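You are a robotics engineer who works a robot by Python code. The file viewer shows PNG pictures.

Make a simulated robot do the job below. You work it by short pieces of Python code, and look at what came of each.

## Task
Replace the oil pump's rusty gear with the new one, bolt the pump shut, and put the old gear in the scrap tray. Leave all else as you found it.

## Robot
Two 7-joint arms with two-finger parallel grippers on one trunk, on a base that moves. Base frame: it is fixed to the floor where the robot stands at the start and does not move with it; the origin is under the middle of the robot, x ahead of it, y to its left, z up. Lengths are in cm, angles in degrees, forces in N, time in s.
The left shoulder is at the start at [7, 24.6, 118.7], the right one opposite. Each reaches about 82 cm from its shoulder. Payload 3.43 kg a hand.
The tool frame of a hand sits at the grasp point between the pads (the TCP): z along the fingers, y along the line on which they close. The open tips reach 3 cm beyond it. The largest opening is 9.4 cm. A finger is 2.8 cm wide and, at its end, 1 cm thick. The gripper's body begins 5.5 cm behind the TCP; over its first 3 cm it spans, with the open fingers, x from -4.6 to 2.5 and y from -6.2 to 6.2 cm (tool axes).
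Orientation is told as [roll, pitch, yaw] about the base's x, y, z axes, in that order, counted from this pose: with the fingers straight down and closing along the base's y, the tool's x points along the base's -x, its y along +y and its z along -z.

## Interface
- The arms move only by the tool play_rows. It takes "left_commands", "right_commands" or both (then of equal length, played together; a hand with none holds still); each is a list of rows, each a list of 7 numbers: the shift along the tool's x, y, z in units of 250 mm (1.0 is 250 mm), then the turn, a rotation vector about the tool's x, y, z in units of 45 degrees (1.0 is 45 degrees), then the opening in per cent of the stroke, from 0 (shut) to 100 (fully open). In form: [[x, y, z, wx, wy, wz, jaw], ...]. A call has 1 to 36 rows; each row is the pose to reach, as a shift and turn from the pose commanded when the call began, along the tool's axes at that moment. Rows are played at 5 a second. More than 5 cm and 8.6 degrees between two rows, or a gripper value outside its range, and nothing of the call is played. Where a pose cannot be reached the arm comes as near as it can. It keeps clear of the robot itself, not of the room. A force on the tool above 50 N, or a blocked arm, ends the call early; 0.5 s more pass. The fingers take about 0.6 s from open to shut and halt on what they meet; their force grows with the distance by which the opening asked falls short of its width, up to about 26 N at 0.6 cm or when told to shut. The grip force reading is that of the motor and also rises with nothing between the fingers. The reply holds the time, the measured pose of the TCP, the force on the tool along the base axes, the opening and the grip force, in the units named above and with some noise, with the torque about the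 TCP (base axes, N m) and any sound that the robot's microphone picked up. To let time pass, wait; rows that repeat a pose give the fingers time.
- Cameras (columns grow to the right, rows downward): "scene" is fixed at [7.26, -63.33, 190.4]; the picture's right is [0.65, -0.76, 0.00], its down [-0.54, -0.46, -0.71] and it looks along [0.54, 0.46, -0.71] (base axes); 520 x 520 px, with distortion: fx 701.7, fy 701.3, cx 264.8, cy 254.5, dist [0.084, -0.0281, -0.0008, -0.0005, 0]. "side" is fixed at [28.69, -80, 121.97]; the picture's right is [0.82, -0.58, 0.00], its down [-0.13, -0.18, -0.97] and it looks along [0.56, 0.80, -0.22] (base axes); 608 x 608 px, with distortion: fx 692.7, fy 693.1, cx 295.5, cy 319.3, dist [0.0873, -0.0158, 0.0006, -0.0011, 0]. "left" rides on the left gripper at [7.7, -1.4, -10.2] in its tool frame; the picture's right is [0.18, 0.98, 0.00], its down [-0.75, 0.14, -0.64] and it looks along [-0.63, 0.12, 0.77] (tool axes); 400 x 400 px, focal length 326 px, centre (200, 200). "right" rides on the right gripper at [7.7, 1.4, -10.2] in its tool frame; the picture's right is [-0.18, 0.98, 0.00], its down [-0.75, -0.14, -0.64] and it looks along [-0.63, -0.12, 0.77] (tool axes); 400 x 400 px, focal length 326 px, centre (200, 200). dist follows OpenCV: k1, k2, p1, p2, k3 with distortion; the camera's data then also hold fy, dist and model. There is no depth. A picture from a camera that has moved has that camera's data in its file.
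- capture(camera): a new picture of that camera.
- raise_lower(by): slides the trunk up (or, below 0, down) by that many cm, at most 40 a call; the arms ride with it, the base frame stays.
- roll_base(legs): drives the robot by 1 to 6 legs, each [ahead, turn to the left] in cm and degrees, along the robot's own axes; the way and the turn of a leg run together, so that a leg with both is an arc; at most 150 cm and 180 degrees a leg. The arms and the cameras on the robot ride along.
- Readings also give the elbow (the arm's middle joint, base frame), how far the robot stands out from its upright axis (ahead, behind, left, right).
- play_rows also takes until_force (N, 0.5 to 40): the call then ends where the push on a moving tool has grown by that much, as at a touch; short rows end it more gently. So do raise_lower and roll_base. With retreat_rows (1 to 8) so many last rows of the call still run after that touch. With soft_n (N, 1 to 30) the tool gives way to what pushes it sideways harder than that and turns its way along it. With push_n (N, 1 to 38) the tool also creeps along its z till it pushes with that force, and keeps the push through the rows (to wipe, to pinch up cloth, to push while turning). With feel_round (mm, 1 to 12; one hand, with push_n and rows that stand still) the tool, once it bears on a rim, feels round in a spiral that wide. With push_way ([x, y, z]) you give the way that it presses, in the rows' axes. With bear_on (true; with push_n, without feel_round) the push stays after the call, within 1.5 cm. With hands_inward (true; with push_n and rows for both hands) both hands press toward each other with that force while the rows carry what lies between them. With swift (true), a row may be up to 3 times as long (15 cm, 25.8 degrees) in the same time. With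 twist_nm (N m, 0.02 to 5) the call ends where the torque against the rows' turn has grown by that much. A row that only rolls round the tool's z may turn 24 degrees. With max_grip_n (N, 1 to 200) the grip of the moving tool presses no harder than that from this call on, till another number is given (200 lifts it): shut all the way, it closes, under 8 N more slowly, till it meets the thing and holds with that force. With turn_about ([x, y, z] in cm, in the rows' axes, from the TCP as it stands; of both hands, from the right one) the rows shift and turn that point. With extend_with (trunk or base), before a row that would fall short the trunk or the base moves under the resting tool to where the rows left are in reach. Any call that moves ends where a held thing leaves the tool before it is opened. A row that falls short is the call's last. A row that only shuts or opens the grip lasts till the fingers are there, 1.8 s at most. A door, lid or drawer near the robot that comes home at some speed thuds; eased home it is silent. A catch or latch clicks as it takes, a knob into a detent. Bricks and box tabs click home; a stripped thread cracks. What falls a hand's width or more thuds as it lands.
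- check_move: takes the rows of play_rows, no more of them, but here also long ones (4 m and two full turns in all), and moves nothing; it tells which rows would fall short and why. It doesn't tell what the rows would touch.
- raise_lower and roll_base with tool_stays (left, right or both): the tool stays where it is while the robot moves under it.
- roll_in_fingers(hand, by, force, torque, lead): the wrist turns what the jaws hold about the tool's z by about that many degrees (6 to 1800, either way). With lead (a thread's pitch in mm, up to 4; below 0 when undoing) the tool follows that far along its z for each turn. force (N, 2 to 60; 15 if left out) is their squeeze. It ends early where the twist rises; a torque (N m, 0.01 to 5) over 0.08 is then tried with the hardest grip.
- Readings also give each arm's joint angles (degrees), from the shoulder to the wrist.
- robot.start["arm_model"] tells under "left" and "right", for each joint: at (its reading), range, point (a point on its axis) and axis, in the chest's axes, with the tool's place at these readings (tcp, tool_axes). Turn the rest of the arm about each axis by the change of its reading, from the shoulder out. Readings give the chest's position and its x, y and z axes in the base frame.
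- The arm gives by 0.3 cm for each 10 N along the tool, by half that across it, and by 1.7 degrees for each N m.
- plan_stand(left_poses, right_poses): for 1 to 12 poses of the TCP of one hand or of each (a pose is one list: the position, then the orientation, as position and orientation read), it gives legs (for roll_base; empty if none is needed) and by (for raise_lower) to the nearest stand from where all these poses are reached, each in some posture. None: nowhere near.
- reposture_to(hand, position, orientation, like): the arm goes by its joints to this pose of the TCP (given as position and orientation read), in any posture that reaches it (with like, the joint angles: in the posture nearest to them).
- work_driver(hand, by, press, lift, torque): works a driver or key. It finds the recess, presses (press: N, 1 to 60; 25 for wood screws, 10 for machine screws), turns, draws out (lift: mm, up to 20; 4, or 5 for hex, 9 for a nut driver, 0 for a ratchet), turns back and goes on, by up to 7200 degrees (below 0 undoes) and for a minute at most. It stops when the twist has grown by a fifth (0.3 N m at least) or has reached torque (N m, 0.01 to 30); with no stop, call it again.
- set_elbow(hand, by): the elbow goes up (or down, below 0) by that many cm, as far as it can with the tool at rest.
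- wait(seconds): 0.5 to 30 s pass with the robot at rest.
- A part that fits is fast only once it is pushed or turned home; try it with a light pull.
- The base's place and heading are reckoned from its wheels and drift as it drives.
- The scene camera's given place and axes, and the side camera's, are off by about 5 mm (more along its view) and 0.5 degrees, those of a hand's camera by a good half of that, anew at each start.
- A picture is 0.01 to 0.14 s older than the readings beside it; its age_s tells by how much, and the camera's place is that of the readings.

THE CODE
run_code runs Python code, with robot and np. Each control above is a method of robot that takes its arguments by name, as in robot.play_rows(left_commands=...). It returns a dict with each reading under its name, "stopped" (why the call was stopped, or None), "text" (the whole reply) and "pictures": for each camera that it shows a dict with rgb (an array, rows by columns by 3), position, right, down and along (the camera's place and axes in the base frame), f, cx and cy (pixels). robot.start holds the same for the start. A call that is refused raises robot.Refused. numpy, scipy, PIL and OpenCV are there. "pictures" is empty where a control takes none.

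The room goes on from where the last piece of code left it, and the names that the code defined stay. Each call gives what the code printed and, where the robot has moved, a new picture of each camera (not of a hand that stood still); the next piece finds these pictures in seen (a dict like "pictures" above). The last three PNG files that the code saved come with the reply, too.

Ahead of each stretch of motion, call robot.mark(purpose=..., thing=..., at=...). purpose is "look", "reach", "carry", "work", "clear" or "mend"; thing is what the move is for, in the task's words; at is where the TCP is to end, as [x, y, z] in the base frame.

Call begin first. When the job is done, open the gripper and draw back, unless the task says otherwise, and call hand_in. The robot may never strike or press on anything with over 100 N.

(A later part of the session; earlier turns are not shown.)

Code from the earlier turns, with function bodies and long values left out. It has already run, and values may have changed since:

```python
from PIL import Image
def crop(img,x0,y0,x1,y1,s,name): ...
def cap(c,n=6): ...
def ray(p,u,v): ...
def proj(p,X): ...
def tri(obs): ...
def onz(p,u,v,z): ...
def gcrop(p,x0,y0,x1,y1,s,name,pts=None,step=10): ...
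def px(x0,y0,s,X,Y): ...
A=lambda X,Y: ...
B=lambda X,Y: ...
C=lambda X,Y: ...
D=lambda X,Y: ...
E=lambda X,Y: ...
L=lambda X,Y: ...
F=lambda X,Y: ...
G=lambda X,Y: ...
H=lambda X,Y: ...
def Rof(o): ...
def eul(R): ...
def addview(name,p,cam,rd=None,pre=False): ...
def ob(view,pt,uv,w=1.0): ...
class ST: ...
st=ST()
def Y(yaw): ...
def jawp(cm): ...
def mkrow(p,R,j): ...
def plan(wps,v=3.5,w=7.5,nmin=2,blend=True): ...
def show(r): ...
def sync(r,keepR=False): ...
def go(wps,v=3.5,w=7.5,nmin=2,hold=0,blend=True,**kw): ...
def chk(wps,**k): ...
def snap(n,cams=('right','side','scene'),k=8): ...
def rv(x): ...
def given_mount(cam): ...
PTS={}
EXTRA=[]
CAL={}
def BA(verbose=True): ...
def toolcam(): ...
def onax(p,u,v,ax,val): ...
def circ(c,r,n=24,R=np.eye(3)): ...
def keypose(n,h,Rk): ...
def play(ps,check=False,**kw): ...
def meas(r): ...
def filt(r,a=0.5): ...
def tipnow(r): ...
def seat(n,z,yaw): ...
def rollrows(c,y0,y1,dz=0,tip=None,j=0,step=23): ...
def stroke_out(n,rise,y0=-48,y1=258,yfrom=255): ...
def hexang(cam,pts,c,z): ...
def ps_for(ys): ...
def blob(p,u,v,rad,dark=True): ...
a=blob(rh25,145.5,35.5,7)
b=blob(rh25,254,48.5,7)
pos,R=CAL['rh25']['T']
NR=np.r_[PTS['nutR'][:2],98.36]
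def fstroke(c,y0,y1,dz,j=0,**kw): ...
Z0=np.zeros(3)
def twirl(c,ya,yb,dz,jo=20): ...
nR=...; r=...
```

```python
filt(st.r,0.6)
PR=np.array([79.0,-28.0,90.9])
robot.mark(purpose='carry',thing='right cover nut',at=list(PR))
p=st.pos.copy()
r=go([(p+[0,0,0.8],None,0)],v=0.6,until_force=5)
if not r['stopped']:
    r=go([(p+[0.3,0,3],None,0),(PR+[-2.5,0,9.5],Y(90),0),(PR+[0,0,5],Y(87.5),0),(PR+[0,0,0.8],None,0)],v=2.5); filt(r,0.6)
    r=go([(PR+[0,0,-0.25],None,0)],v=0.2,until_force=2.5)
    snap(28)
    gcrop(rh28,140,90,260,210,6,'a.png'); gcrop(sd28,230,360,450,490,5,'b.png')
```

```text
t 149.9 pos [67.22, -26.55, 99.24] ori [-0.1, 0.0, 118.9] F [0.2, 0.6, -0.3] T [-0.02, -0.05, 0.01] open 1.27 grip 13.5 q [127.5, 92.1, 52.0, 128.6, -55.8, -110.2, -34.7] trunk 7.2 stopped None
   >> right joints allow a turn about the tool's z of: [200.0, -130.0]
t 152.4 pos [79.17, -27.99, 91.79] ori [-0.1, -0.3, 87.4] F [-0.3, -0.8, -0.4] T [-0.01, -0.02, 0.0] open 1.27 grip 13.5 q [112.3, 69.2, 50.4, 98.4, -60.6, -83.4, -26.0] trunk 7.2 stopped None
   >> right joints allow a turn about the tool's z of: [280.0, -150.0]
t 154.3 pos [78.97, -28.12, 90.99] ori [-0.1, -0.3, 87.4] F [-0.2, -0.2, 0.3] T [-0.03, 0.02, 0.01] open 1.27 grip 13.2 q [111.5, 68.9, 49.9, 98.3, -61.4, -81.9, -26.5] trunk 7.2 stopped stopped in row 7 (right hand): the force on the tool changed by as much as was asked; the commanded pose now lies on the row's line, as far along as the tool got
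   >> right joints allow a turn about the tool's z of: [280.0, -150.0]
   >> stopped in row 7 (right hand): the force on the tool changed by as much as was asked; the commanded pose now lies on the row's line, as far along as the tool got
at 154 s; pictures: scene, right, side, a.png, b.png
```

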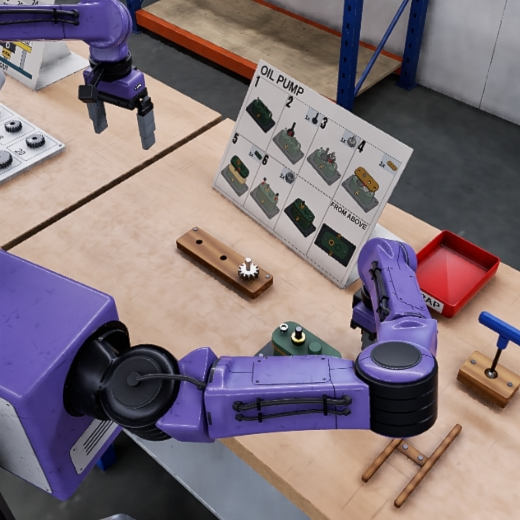

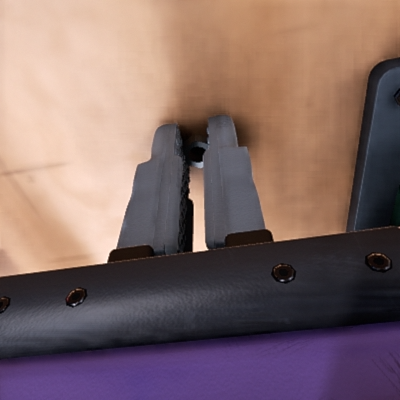

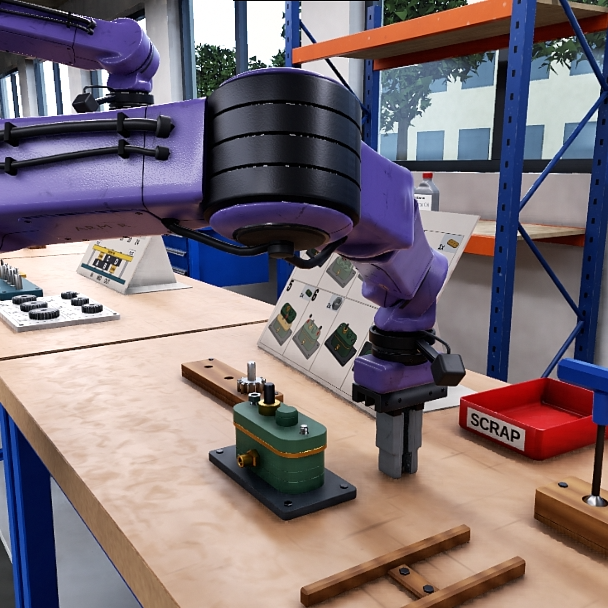

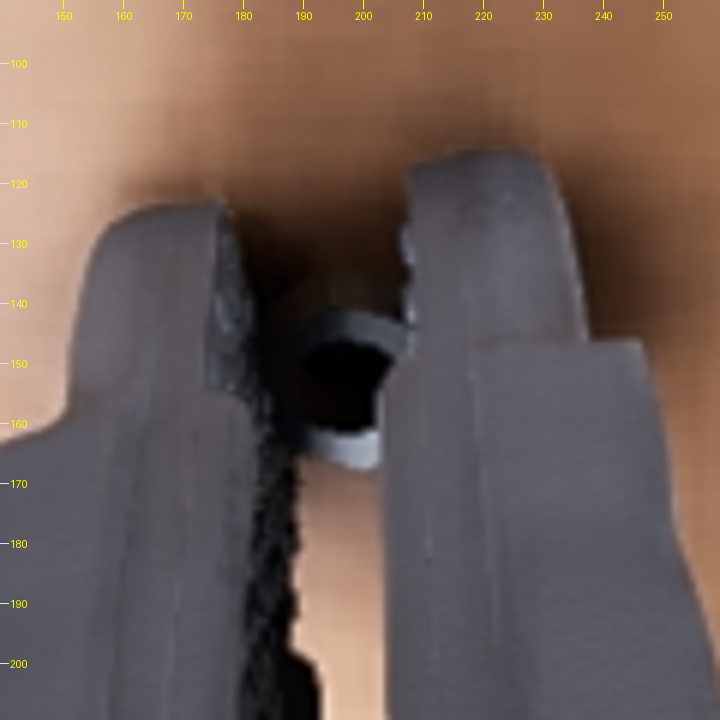

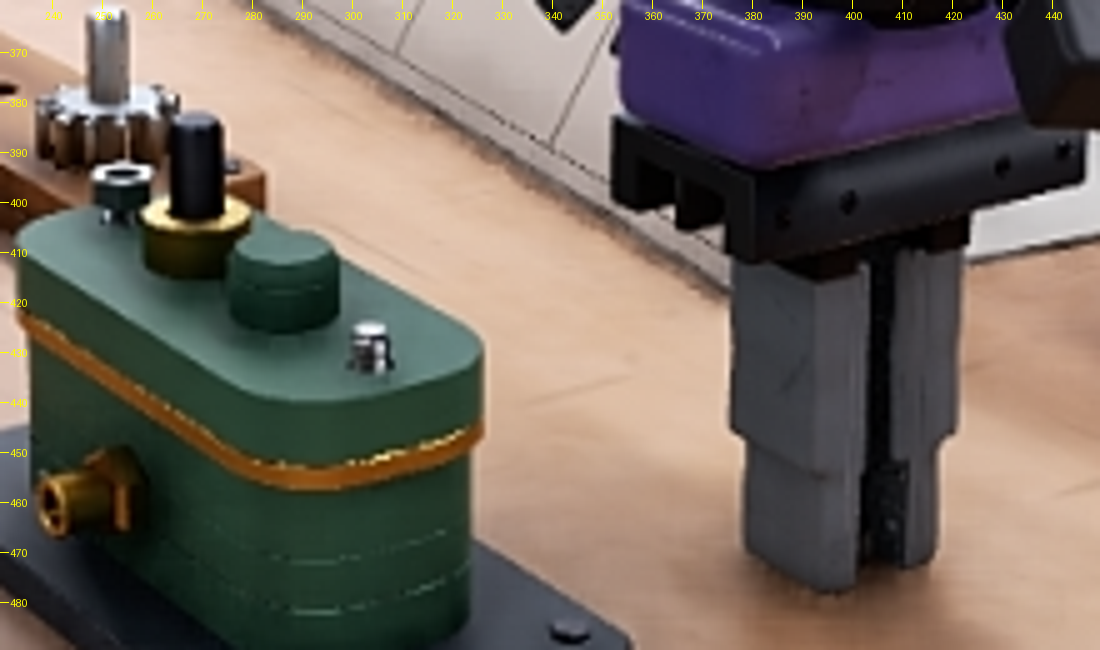

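```python
PRr=meas(st.r)
robot.mark(purpose='clear',thing='right cover nut',at=list(st.pos+[0,0,3]))
r=go([(st.pos,None,21)],nmin=1)
NL=np.r_[PTS['nutL'][:2],98.36]
robot.mark(purpose='reach',thing='left cover nut',at=list(NL))
p=st.pos.copy(); tgt=NL+[0,0,1.9]
r=go([(p+[0,0,4],None,21),(p+[-2,3,11],Y(78),21),(tgt+[0.6,0,3.5],Y(55.4),21),(tgt,None,21)],v=2.8)
snap(29)
gcrop(rh29,120,0,320,210,5,'a.png',np.array([PTS['nutL']+[0,0,.46]])); gcrop(sd29,220,340,420,490,5,'b.png')
```

```text
t 155.1 pos [78.89, -28.05, 90.96] ori [0.0, -0.2, 87.3] F [-0.1, 0.5, 0.2] T [0.01, 0.0, -0.04] open 1.97 grip 0.8 q [111.6, 69.0, 49.8, 98.4, -61.5, -81.9, -26.4] trunk 7.2 stopped None
   >> right_mean force: [-0.07, 0.05, 0.55]
   >> right joints allow a turn about the tool's z of: [280.0, -150.0]
t 157.8 pos [67.67, -16.3, 100.14] ori [-0.3, 0.3, 55.7] F [0.2, -1.0, -0.4] T [0.0, 0.0, -0.01] open 1.95 grip 0.0 q [131.3, 66.8, 46.3, 127.5, -53.5, -92.6, 37.5] trunk 7.2 stopped None
   >> right joints allow a turn about the tool's z of: [230.0, -210.0]
at 158 s; pictures: scene, right, side, a.png, b.png
```

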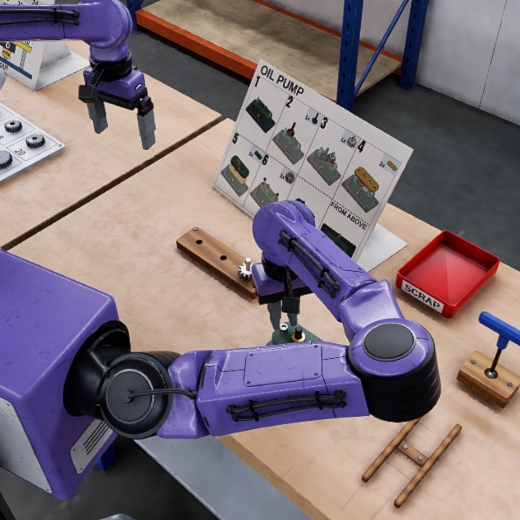

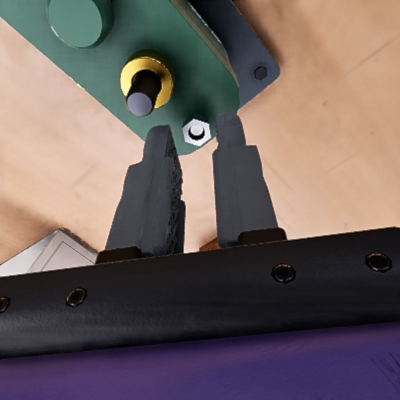

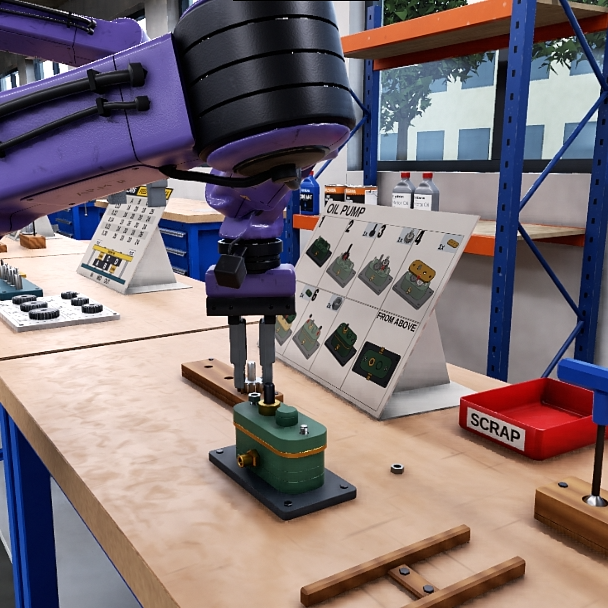

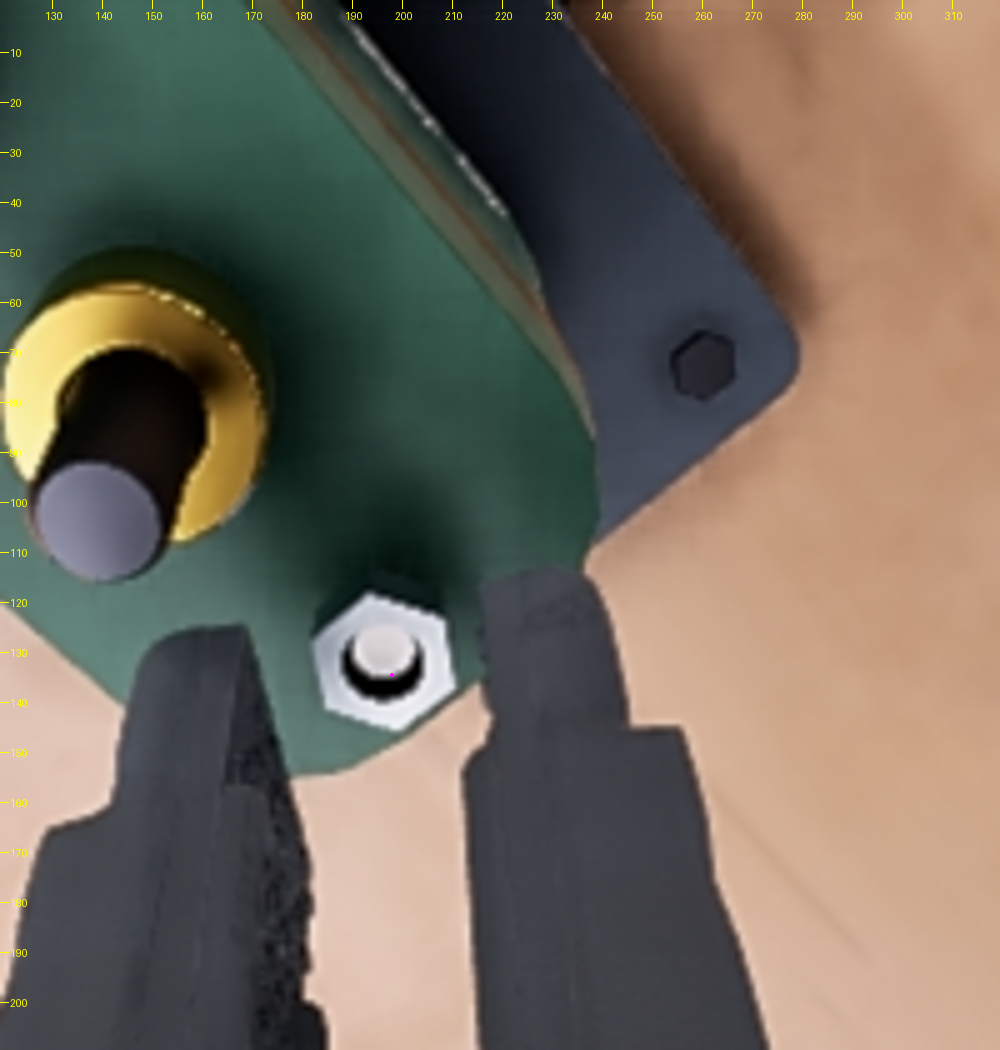

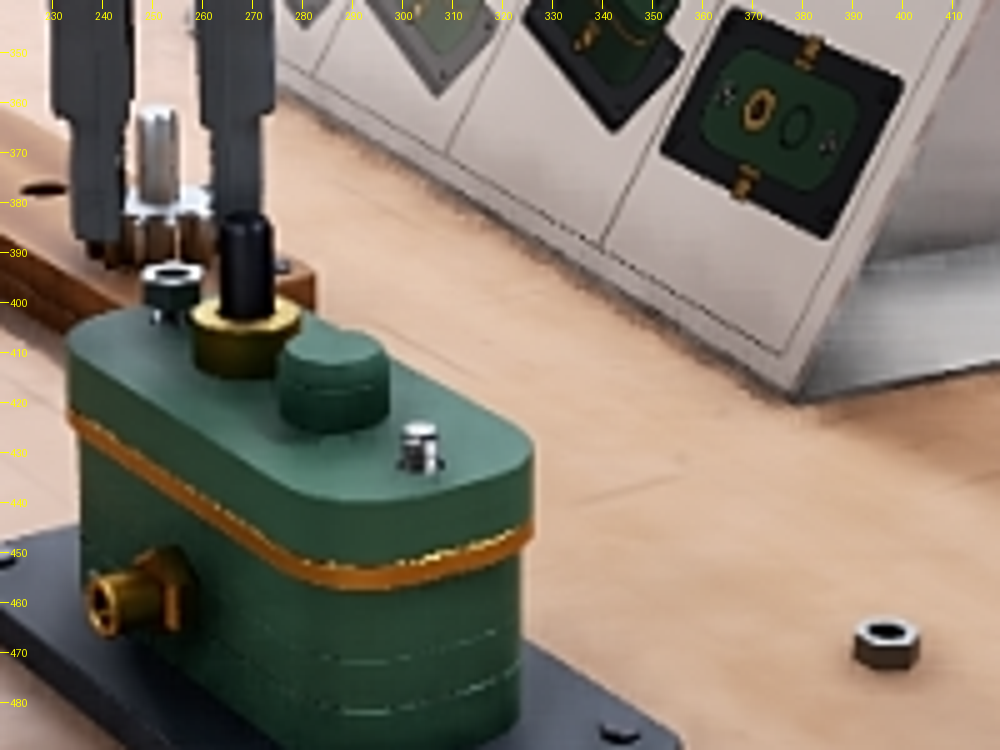

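```python
ob('rh29','nutLup',px(120,0,5,383,662)); ob('sd29','nutLup',px(220,340,5,172,274)); ob('rh29','scr_nl',px(120,0,5,704,367)); ob('rh29','shaft',px(120,0,5,99,521))
EXTRA.append(lambda P:(P['nutLup']-P['nutL']-[0,0,.46])/[.01,.01,.03])
BA(False); print({k:PTS[k].round(2) for k in ['nutR','nutL','boss','shaft']})
pos,R=CAL['rh29']['T'];print(pos,eul(R))
aL=hexang(CAL['rh29'],[px(120,0,5,*q) for q in [(371,591),(445,615),(457,687),(397,732),(325,709),(311,641)]],PTS['nutLup'],PTS['nutLup'][2])
yL=aL%60; print(yL)
st.pos=pos.copy(); st.R=R.copy()
NL=np.r_[PTS['nutL'][:2],98.33]
assert 48<yL<60
r=go([(NL,Y(yL),21)],v=1.2); filt(r,0.5)
robot.mark(purpose='work',thing='left cover nut',at=list(NL))
r=fstroke(NL,yL,119,0.25)
nL=0
while nL<4 and not r['stopped'] and r['right_mean force'][2]<-2.2 and abs(r['right_opening']-1.28)<0.08:
    r=twirl(NL+[0,0,0.04+0.021*nL],59,119,0.24); nL+=1
snap(30,('right','side'))
gcrop(rh30,140,90,260,210,6,'a.png'); gcrop(sd30,220,340,310,430,8,'b.png')
```

```text
{'nutR': array([ 67.18, -26.63,  95.45]), 'nutL': array([ 67.61, -16.45,  95.45]), 'boss': array([ 67.35, -23.33,  96.26]), 'shaft': array([ 67.48, -19.74,  98.06])}
[ 67.58069016 -16.32593308 100.16174697] [-0.39727688  0.28637884 55.68541393]
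[53.4 55.4 55.1 55.  56.6 56.7]
55.38681159444038
t 158.9 pos [67.63, -16.49, 98.44] ori [0.1, 0.2, 55.1] F [0.1, 0.0, -0.1] T [-0.01, -0.03, -0.01] open 1.95 grip 0.1 q [127.9, 67.5, 46.8, 127.4, -56.6, -90.7, 37.3] trunk 7.2 stopped None
   >> right joints allow a turn about the tool's z of: [230.0, -210.0]
t 159.8 pos [67.68, -16.53, 98.4] ori [-0.2, -0.4, 55.2] F [1.7, -0.1, -0.1] T [-0.04, -0.03, 0.02] open 1.26 grip 14.7 q [128.0, 68.0, 46.7, 127.8, -57.2, -90.4, 37.2] trunk 7.2 stopped None
   >> right joints allow a turn about the tool's z of: [230.0, -210.0]
t 161.3 pos [67.59, -16.43, 98.35] ori [0.0, 0.1, 118.8] F [3.7, -0.9, -4.1] T [0.03, -0.12, 0.01] open 1.26 grip 13.8 q [122.5, 69.4, 52.7, 127.7, -57.3, -93.6, -24.9] trunk 7.2 stopped None
   >> right_mean force: [2.93, -0.14, -3.94]
   >> right joints allow a turn about the tool's z of: [300.0, -150.0]
t 165.7 [67.61, -16.46, 98.3] [0.0, -0.1, 118.7] [4.41, -0.55, -4.9] [0.0, -0.12, -0.02] 1.26 None []
t 170.1 [67.61, -16.39, 98.52] [0.0, -0.2, 119.1] [1.97, -1.66, -0.17] [-0.06, -0.03, -0.05] 1.26 None []
at 170 s; pictures: scene, right, side, a.png, b.png
```

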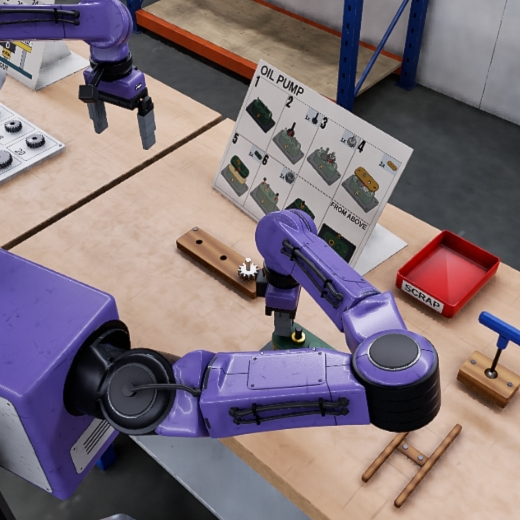

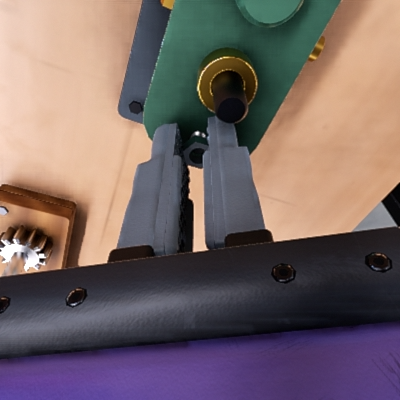

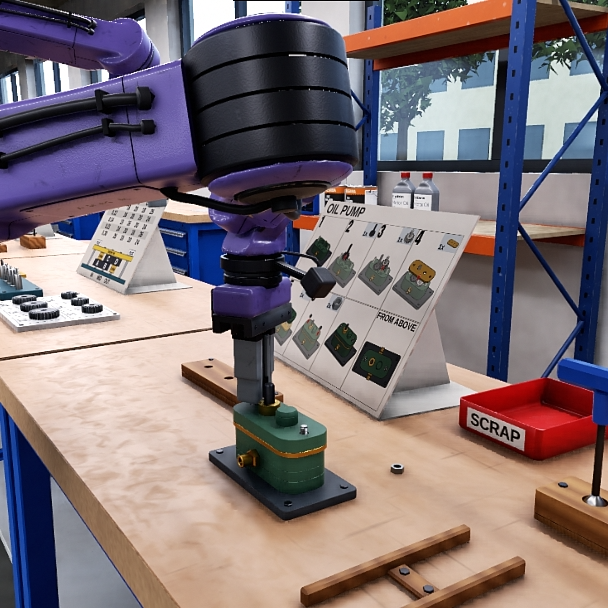

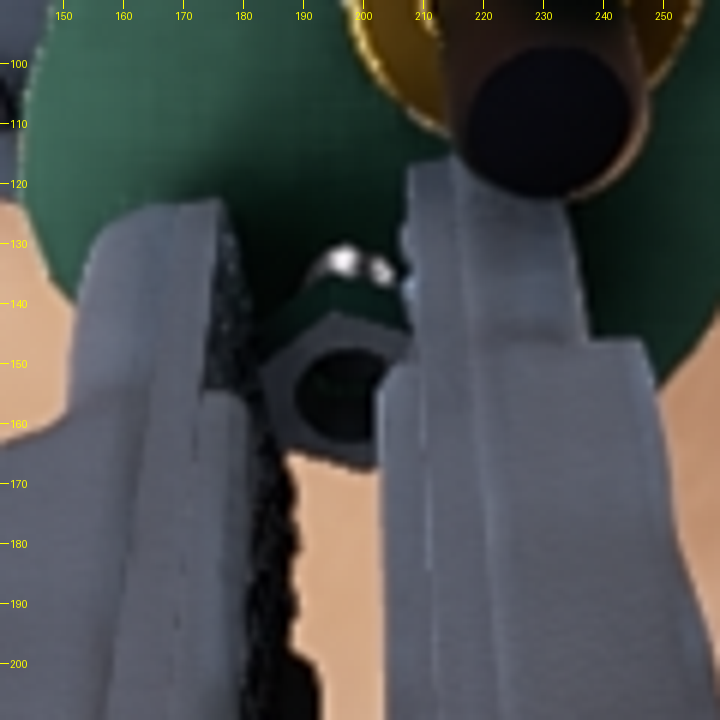

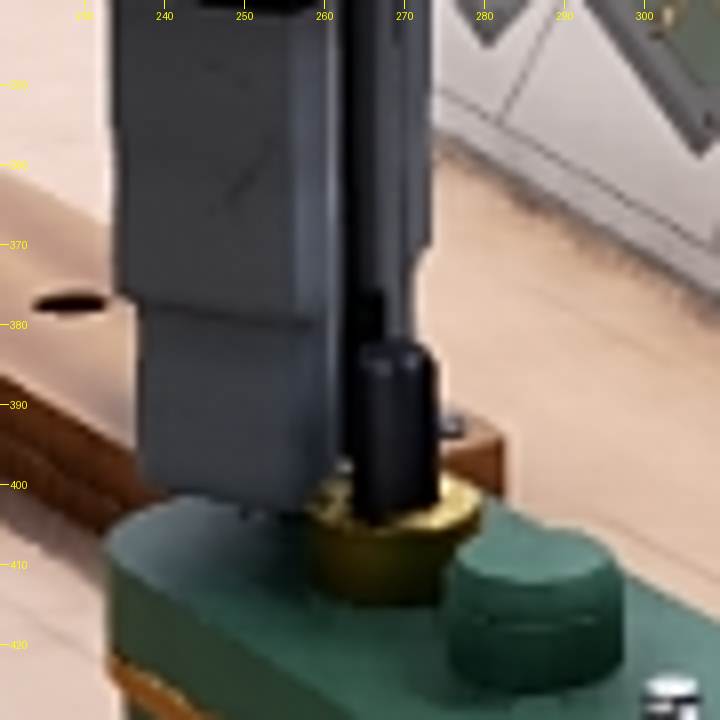

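```python
filt(st.r,0.6)
PL=np.array([79.2,-23.0,90.95])
robot.mark(purpose='carry',thing='left cover nut',at=list(PL))
p=st.pos.copy()
r=go([(p+[0,0,0.8],None,0)],v=0.6,until_force=5)
if not r['stopped']:
    r=go([(p+[0.3,0.2,4.5],Y(112),0),(PL+[-2.5,1,10.5],Y(90),0),(PL+[0,0,5],Y(87.5),0),(PL+[0,0,0.6],None,0)],v=2.5); filt(r,0.6)
    r=go([(PL+[0,0,-0.1],None,0)],v=0.2,until_force=2.5)
    PLr=meas(r)
    robot.mark(purpose='clear',thing='left cover nut',at=list(st.pos+[0,0,3]))
    r=go([(st.pos,None,21)],nmin=1)
CEN=(PTS['nutR']+PTS['nutL'])/2; AX=PTS['nutL']-PTS['nutR']; print(np.linalg.norm(AX)); AX[2]=0; AX/=np.linalg.norm(AX); AY=np.array([AX[1],-AX[0],0]); YW=np.degrees(np.arctan2(AX[1],AX[0])); print(CEN,YW)
def rrect(a,b,r,z,c=None,ax=None,n=5):
    c=CEN if c is None else c; ax=AX if ax is None else ax; ay=np.array([ax[1],-ax[0],0]); o=[]
    for q,(sa,sb) in enumerate([(1,1),(-1,1),(-1,-1),(1,-1)]):
        for t in np.linspace(0,np.pi/2,n)+q*np.pi/2: o.append(np.r_[c[:2],z]+ax*(sa*(a-r)+r*np.cos(t))+ay*(sb*(b-r)+r*np.sin(t)))
    for s in (-1,1):
        for t in np.linspace(-(a-r),a-r,7): o.append(np.r_[c[:2],z]+ax*t+ay*s*b)
    return np.array(o)
W=np.r_[rrect(6.35,2.7,1.8,94.8),rrect(6.35,2.7,1.8,93.3),rrect(6.35,2.7,1.8,92.9)]
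gcrop(CAL['sd29'],220,380,340,470,8,'a.png',W); gcrop(CAL['rh29'],0,0,300,180,4,'b.png',W); gcrop(CAL['rh25'],120,50,280,210,6,'c.png',W)
```

```text
t 171.1 pos [67.52, -16.38, 99.34] ori [0.0, -0.2, 118.8] F [0.9, 0.1, 0.1] T [0.0, -0.01, 0.0] open 1.26 grip 15.7 q [125.5, 69.1, 50.9, 127.6, -55.3, -93.8, -25.4] trunk 7.1 stopped None
   >> right joints allow a turn about the tool's z of: [290.0, -150.0]
t 173.7 pos [79.05, -23.12, 91.48] ori [-0.1, -0.2, 87.7] F [0.1, 0.2, -0.1] T [0.03, 0.01, -0.01] open 1.26 grip 15.5 q [112.1, 61.8, 48.9, 99.5, -60.2, -79.4, -20.8] trunk 7.1 stopped None
   >> right joints allow a turn about the tool's z of: [280.0, -150.0]
t 175.5 pos [79.1, -22.97, 91.03] ori [0.0, -0.3, 87.7] F [0.1, -0.5, 1.1] T [-0.02, -0.01, 0.04] open 1.26 grip 15.7 q [111.4, 61.3, 48.7, 99.0, -60.5, -78.5, -21.2] trunk 7.0 stopped stopped in row 5 (right hand): the force on the tool changed by as much as was asked; the commanded pose now lies on the row's line, as far along as the tool got
   >> right joints allow a turn about the tool's z of: [280.0, -150.0]
   >> stopped in row 5 (right hand): the force on the tool changed by as much as was asked; the commanded pose now lies on the row's line, as far along as the tool got
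t 176.3 pos [79.11, -22.97, 91.02] ori [0.1, -0.3, 87.7] F [-0.3, 1.0, 0.4] T [0.03, 0.02, 0.03] open 1.95 grip 0.1 q [111.4, 61.3, 48.7, 98.9, -60.5, -78.5, -21.2] trunk 7.0 stopped None
   >> right_mean force: [0.13, 0.09, 0.67]
   >> right joints allow a turn about the tool's z of: [280.0, -150.0]
10.18222421339763
[ 67.39181687 -21.53866196  95.44827568] 87.59719032379313
at 176 s; pictures: scene, right, side, a.png, b.png, c.png
```

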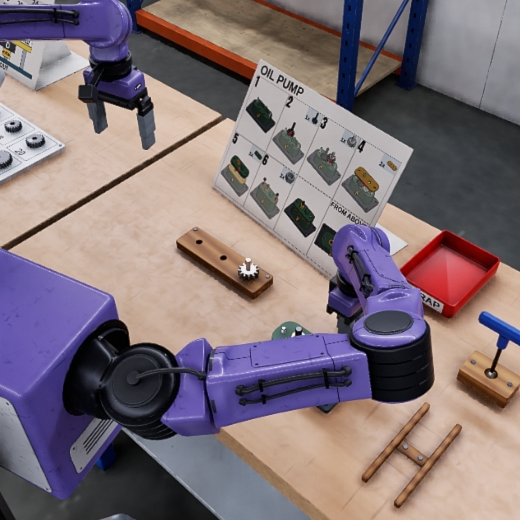

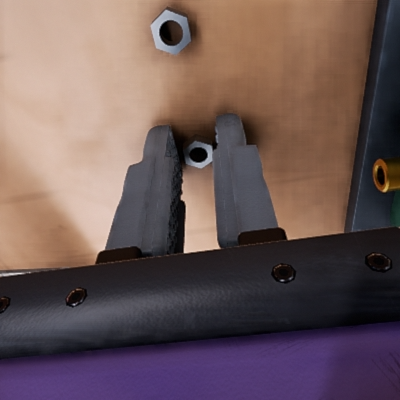

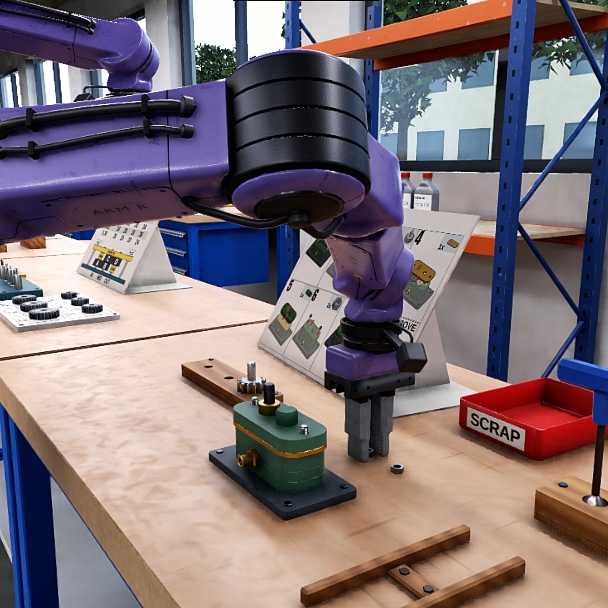

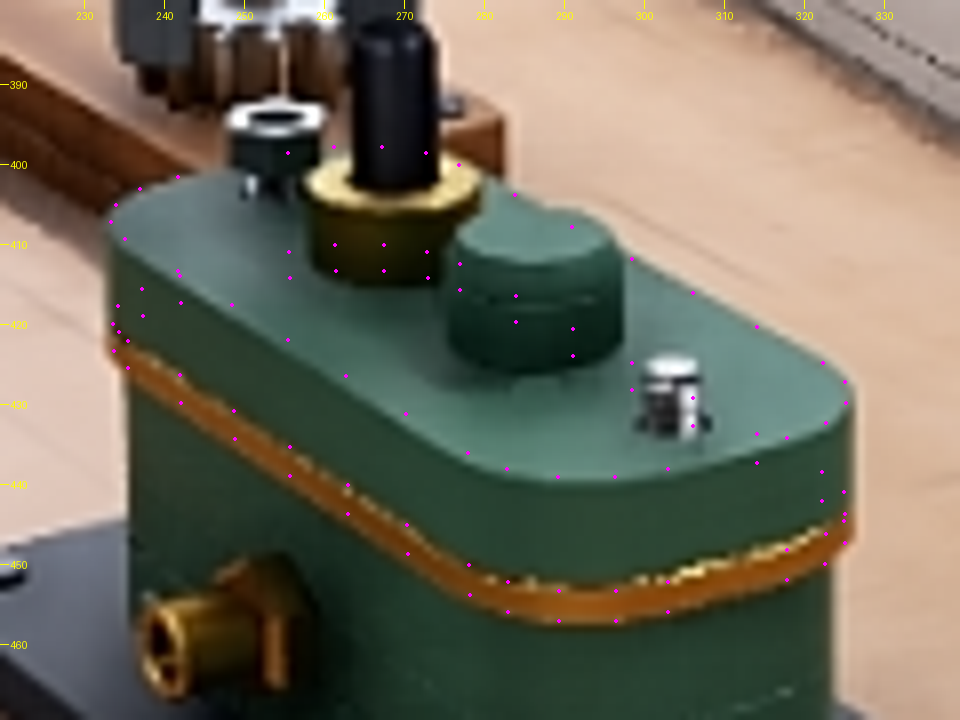

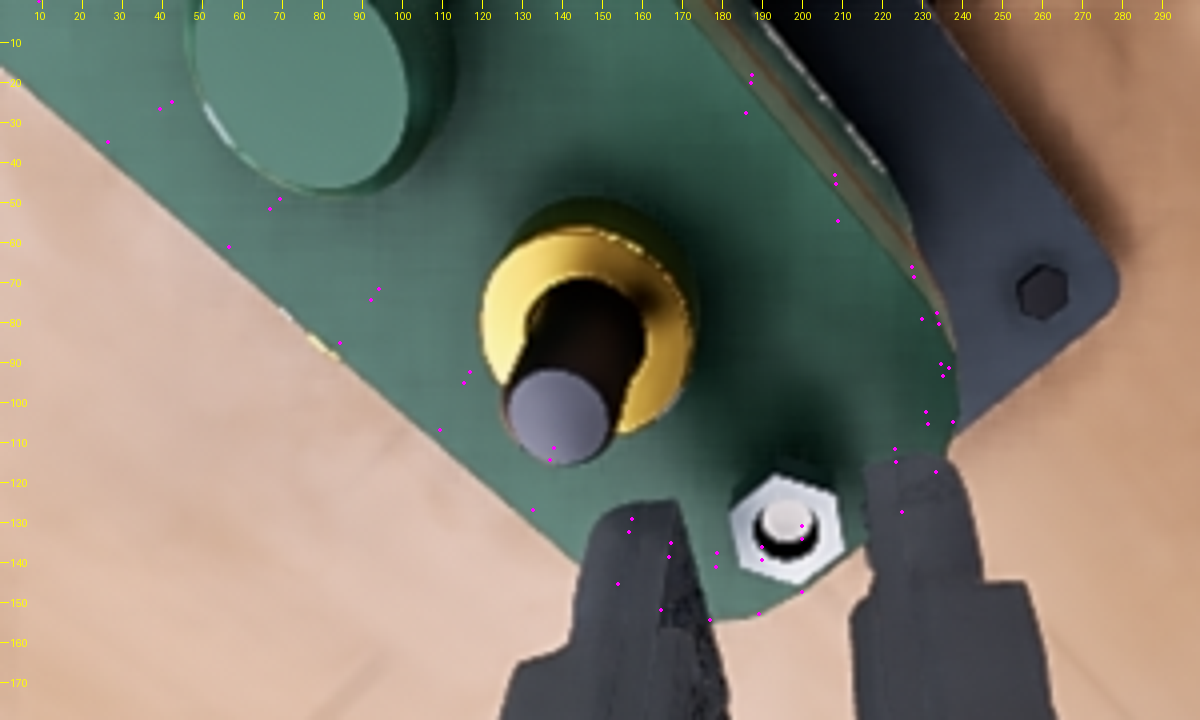

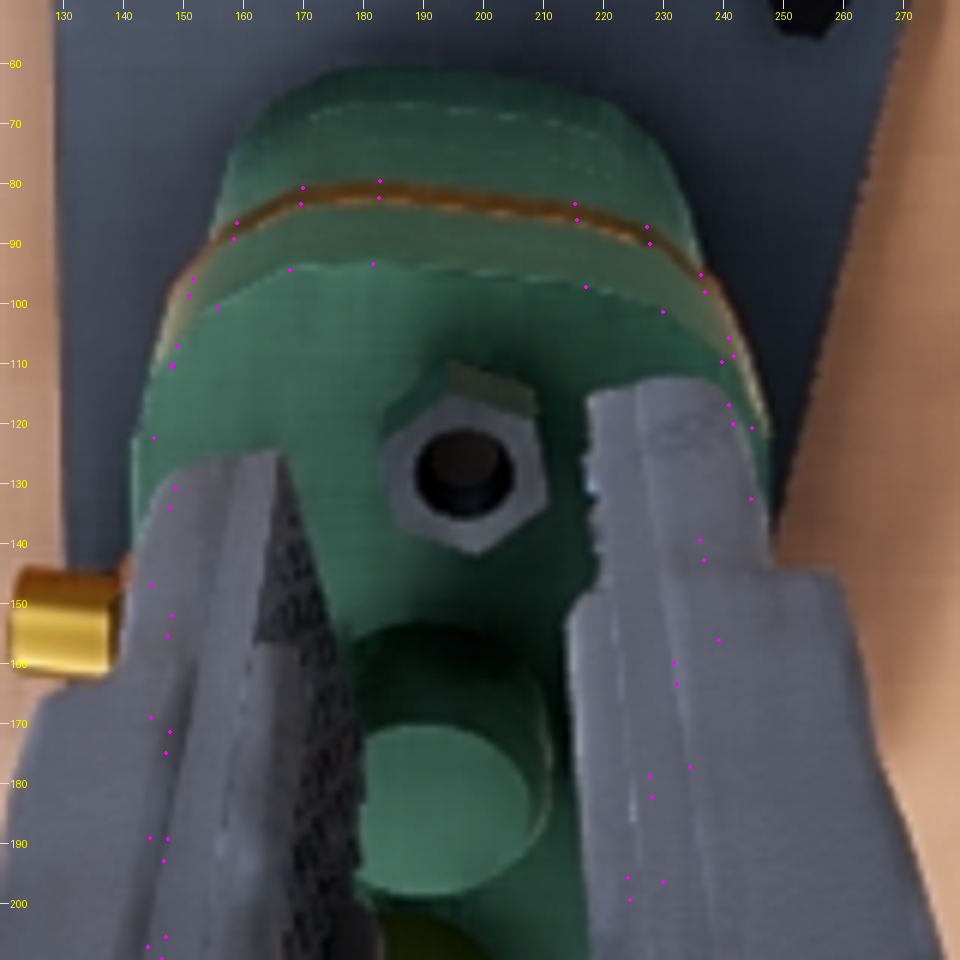

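```python
snap(31,('right','side'))
CV=np.r_[CEN[:2],96.55]
robot.mark(purpose='reach',thing='pump cover',at=list(CV))
p=st.pos.copy()
r=go([(p+[0,0,3],None,21),(p+[-1.5,0,11],Y(YW),60),(CV+[1.0,0,7],None,76),(CV+[0,0,3.2],None,76),(CV+[0,0,1.8],None,76)],v=2.8); filt(r,0.7)
r=go([(CV,Y(YW),76)],v=1.2)
snap(32)
gcrop(rh32,60,0,340,260,4,'a.png'); gcrop(sd32,220,360,340,470,8,'b.png')
```

```text
t 179.2 pos [67.44, -21.56, 98.42] ori [-0.4, 0.3, 87.4] F [-0.2, 0.5, -0.4] T [0.0, 0.01, 0.03] open 7.22 grip 0.1 q [132.2, 79.4, 42.8, 128.7, -58.4, -97.7, 0.4] trunk 7.0 stopped None
   >> right joints allow a turn about the tool's z of: [280.0, -170.0]
t 180.2 pos [67.43, -21.44, 96.54] ori [0.1, 0.0, 87.4] F [0.1, -0.2, -0.4] T [0.02, -0.01, -0.01] open 7.22 grip 0.2 q [129.9, 78.9, 41.6, 128.3, -61.7, -93.8, -1.1] trunk 7.0 stopped None
   >> right joints allow a turn about the tool's z of: [280.0, -170.0]
at 180 s; pictures: scene, right, side, a.png, b.png
```

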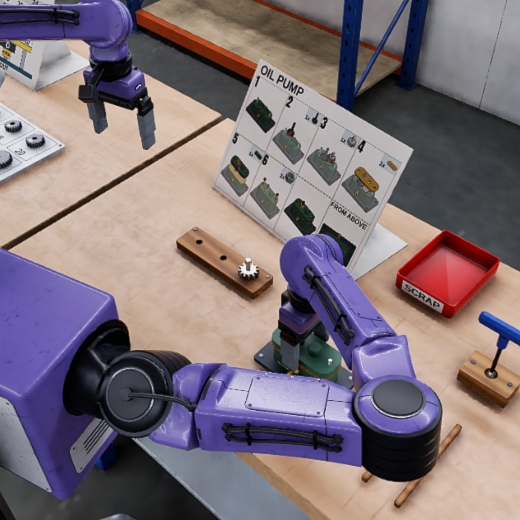

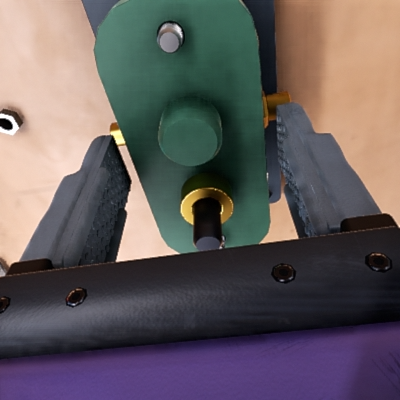

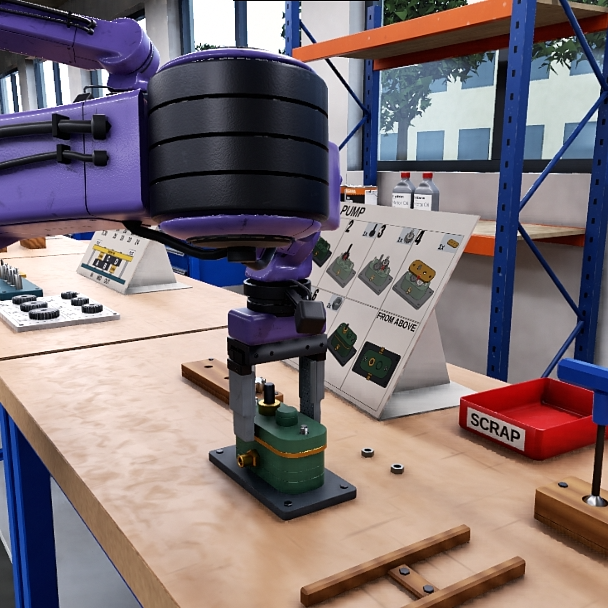

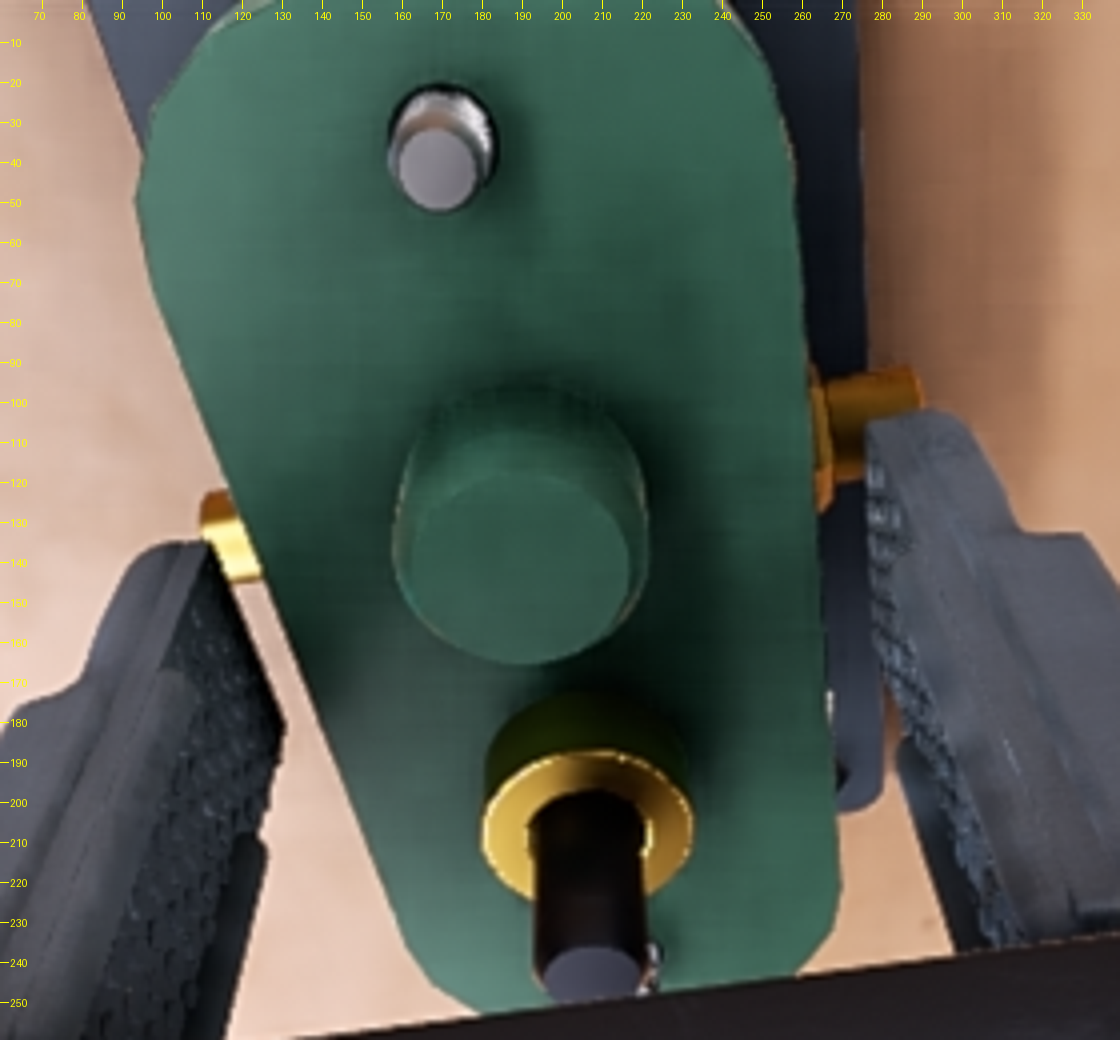

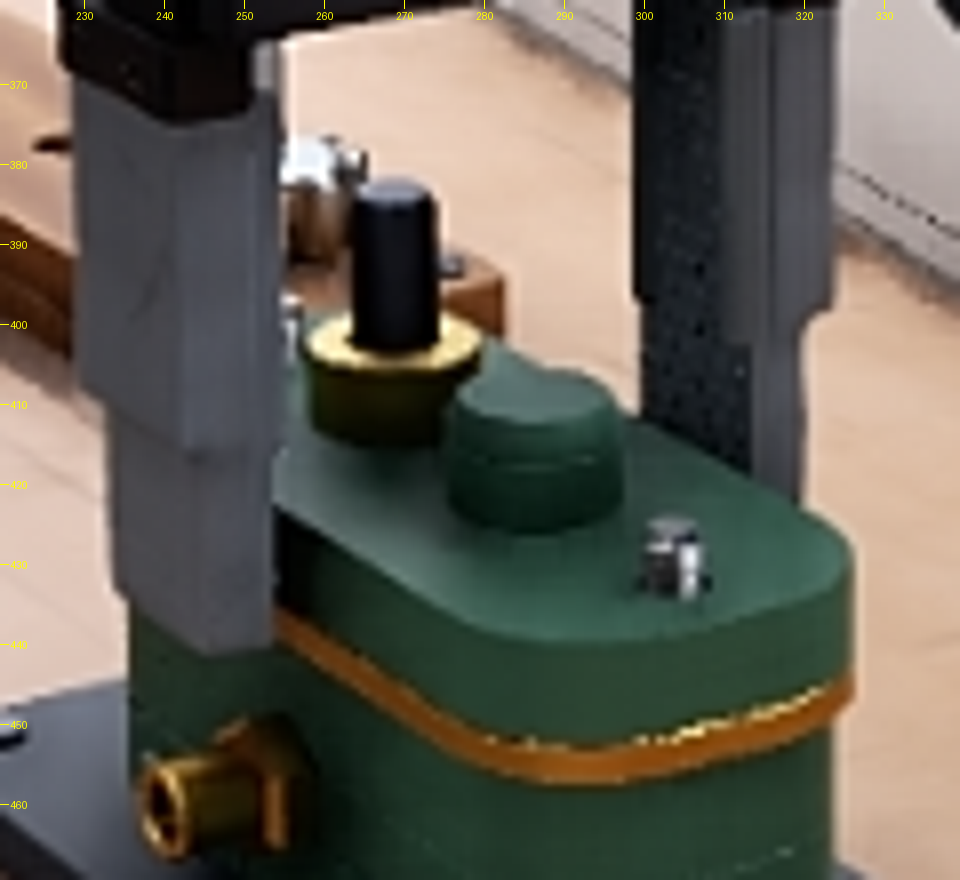

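```python
ob('rh32','studR',px(60,0,4,437,169)); ob('sd29','studR',px(220,380,8,670,363)); ob('rh29','studL',px(120,0,5,385,650)); ob('sd31','studL',(254.3,397.7),0.3)
EXTRA.append(lambda P:np.r_[(P['studR']-P['nutR'])[:2]/0.01,(P['studL']-P['nutL'])[:2]/0.01,(P['studL'][2]-P['studR'][2])/0.01])
BA(False); print({k:PTS[k].round(2) for k in ['studR','studL','boss','shaft']})
pos,R=CAL['rh32']['T'];print(pos,eul(R))
tp=np.array([[sx*1.36,sy*y,3] for sx in(1,-1) for sy in (1,-1) for y in (2.85,3.69,4.6)])
gcrop(CAL['sd32'],225,405,285,460,16,'b.png',pos+tp@R.T)
```

```text
{'studR': array([ 67.16, -26.62,  95.58]), 'studL': array([ 67.6 , -16.44,  95.59]), 'boss': array([ 67.34, -23.32,  96.26]), 'shaft': array([ 67.47, -19.74,  98.06])}
[ 67.44264269 -21.45819636  96.5306576 ] [ 5.67795853e-02 -7.51002656e-02  8.73693176e+01]
at 180 s; pictures: b.png
```

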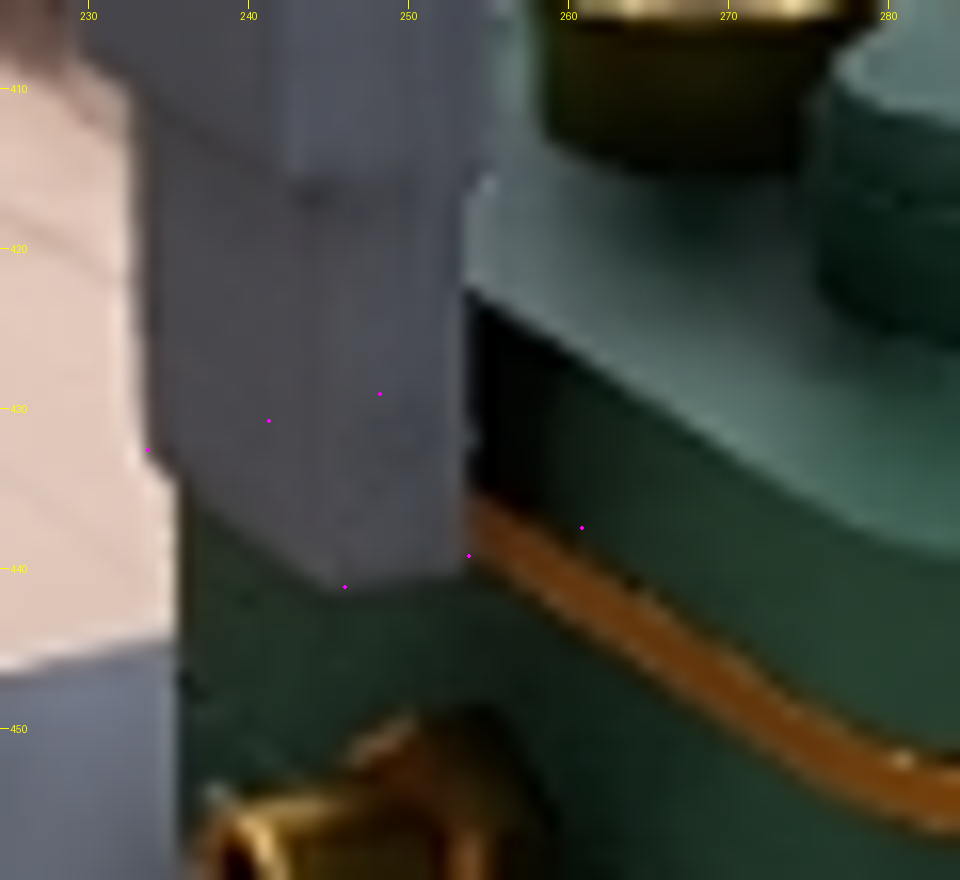

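```python
st.pos=(st.pos+pos)/2
r=go([(CV,Y(YW),0)],nmin=1,hold=2,max_grip_n=200); CVr=meas(r)
snap(33,('right','side'))
robot.mark(purpose='carry',thing='pump cover',at=[70.3,-44.7,92.5])
r=go([(CV+[0,0,5.6],None,0)],v=0.6,until_force=14)
snap(34)
gcrop(sd34,220,310,340,470,6,'b.png')
```

```text
t 181.6 pos [67.4, -21.46, 96.51] ori [0.1, 0.0, 87.4] F [0.1, 1.0, -0.9] T [-0.2, -0.08, -0.03] open 5.79 grip 25.6 q [129.9, 78.9, 41.6, 128.3, -61.8, -93.8, -1.1] trunk 7.0 stopped None
   >> right_mean force: [-0.82, -0.71, 1.08]
   >> right joints allow a turn about the tool's z of: [280.0, -170.0]
t 185.0 pos [67.43, -21.54, 102.05] ori [0.1, 0.0, 87.4] F [-0.3, -0.7, -9.4] T [0.02, 0.0, -0.01] open 5.79 grip 26.0 q [137.9, 79.7, 44.0, 128.7, -50.2, -104.3, 2.8] trunk 7.0 stopped None
   >> right joints allow a turn about the tool's z of: [270.0, -170.0]
at 185 s; pictures: scene, right, side, b.png
```

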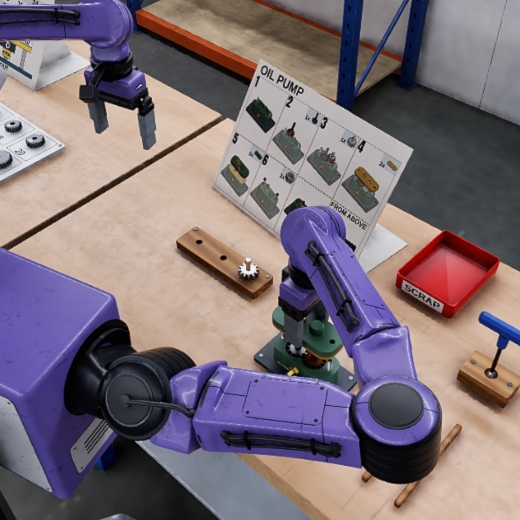

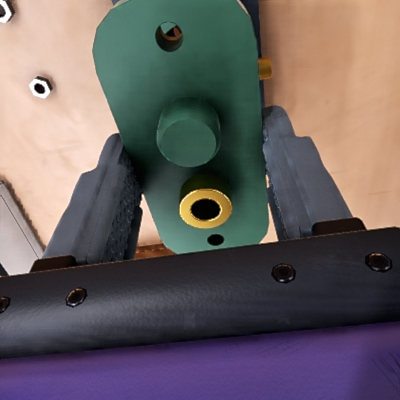

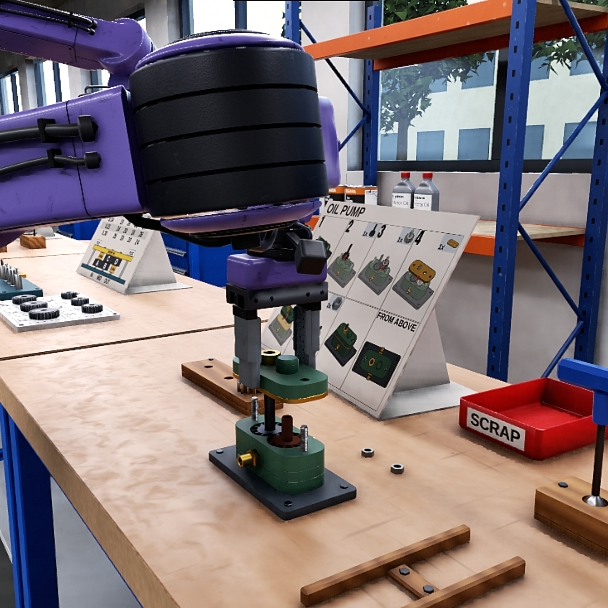

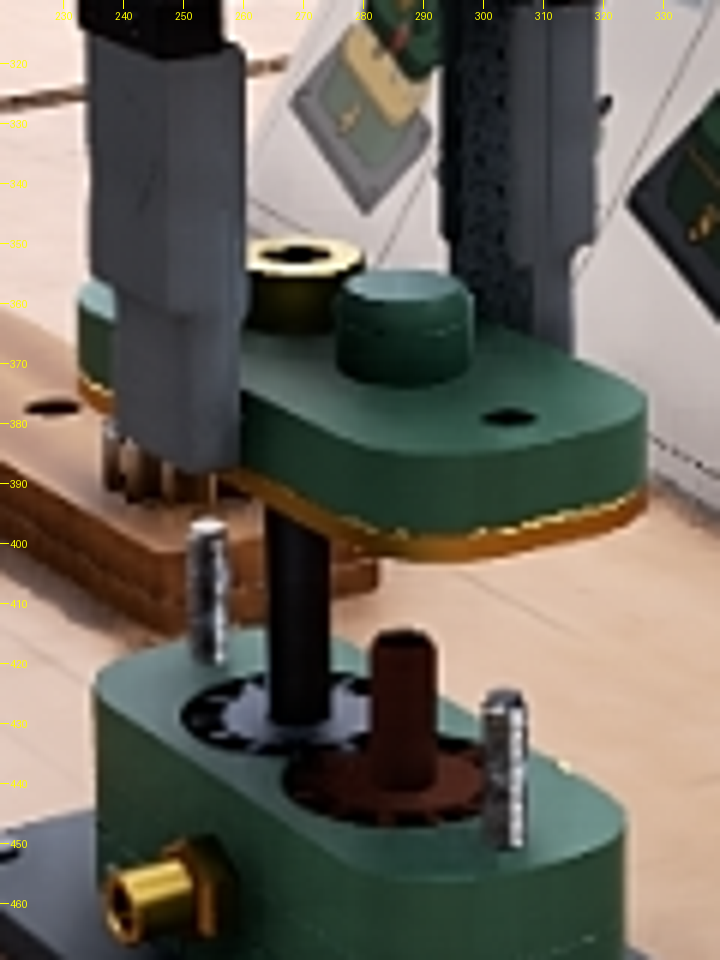

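```python
pos,R=meas(st.r)
BA(False)
tp=np.array([[sx*1.36,sy*y,3] for sx in(1,-1) for sy in (1,-1) for y in (2.95,3.85)])
sd34['rgb']=cap('side',16)['rgb']; CAL['sd34']['rgb']=sd34['rgb']
gcrop(CAL['sd34'],228,350,288,410,16,'a.png',pos+tp@R.T)
gcrop(sd33,228,403,288,463,16,'b.png')
im=np.hstack([rh33['rgb'][0:260,80:290],rh34['rgb'][0:260,80:290]]); Image.fromarray(im).resize((1260,780),Image.BICUBIC).save('c.png')
```

```text
at 185 s; pictures: a.png, b.png, c.png
```

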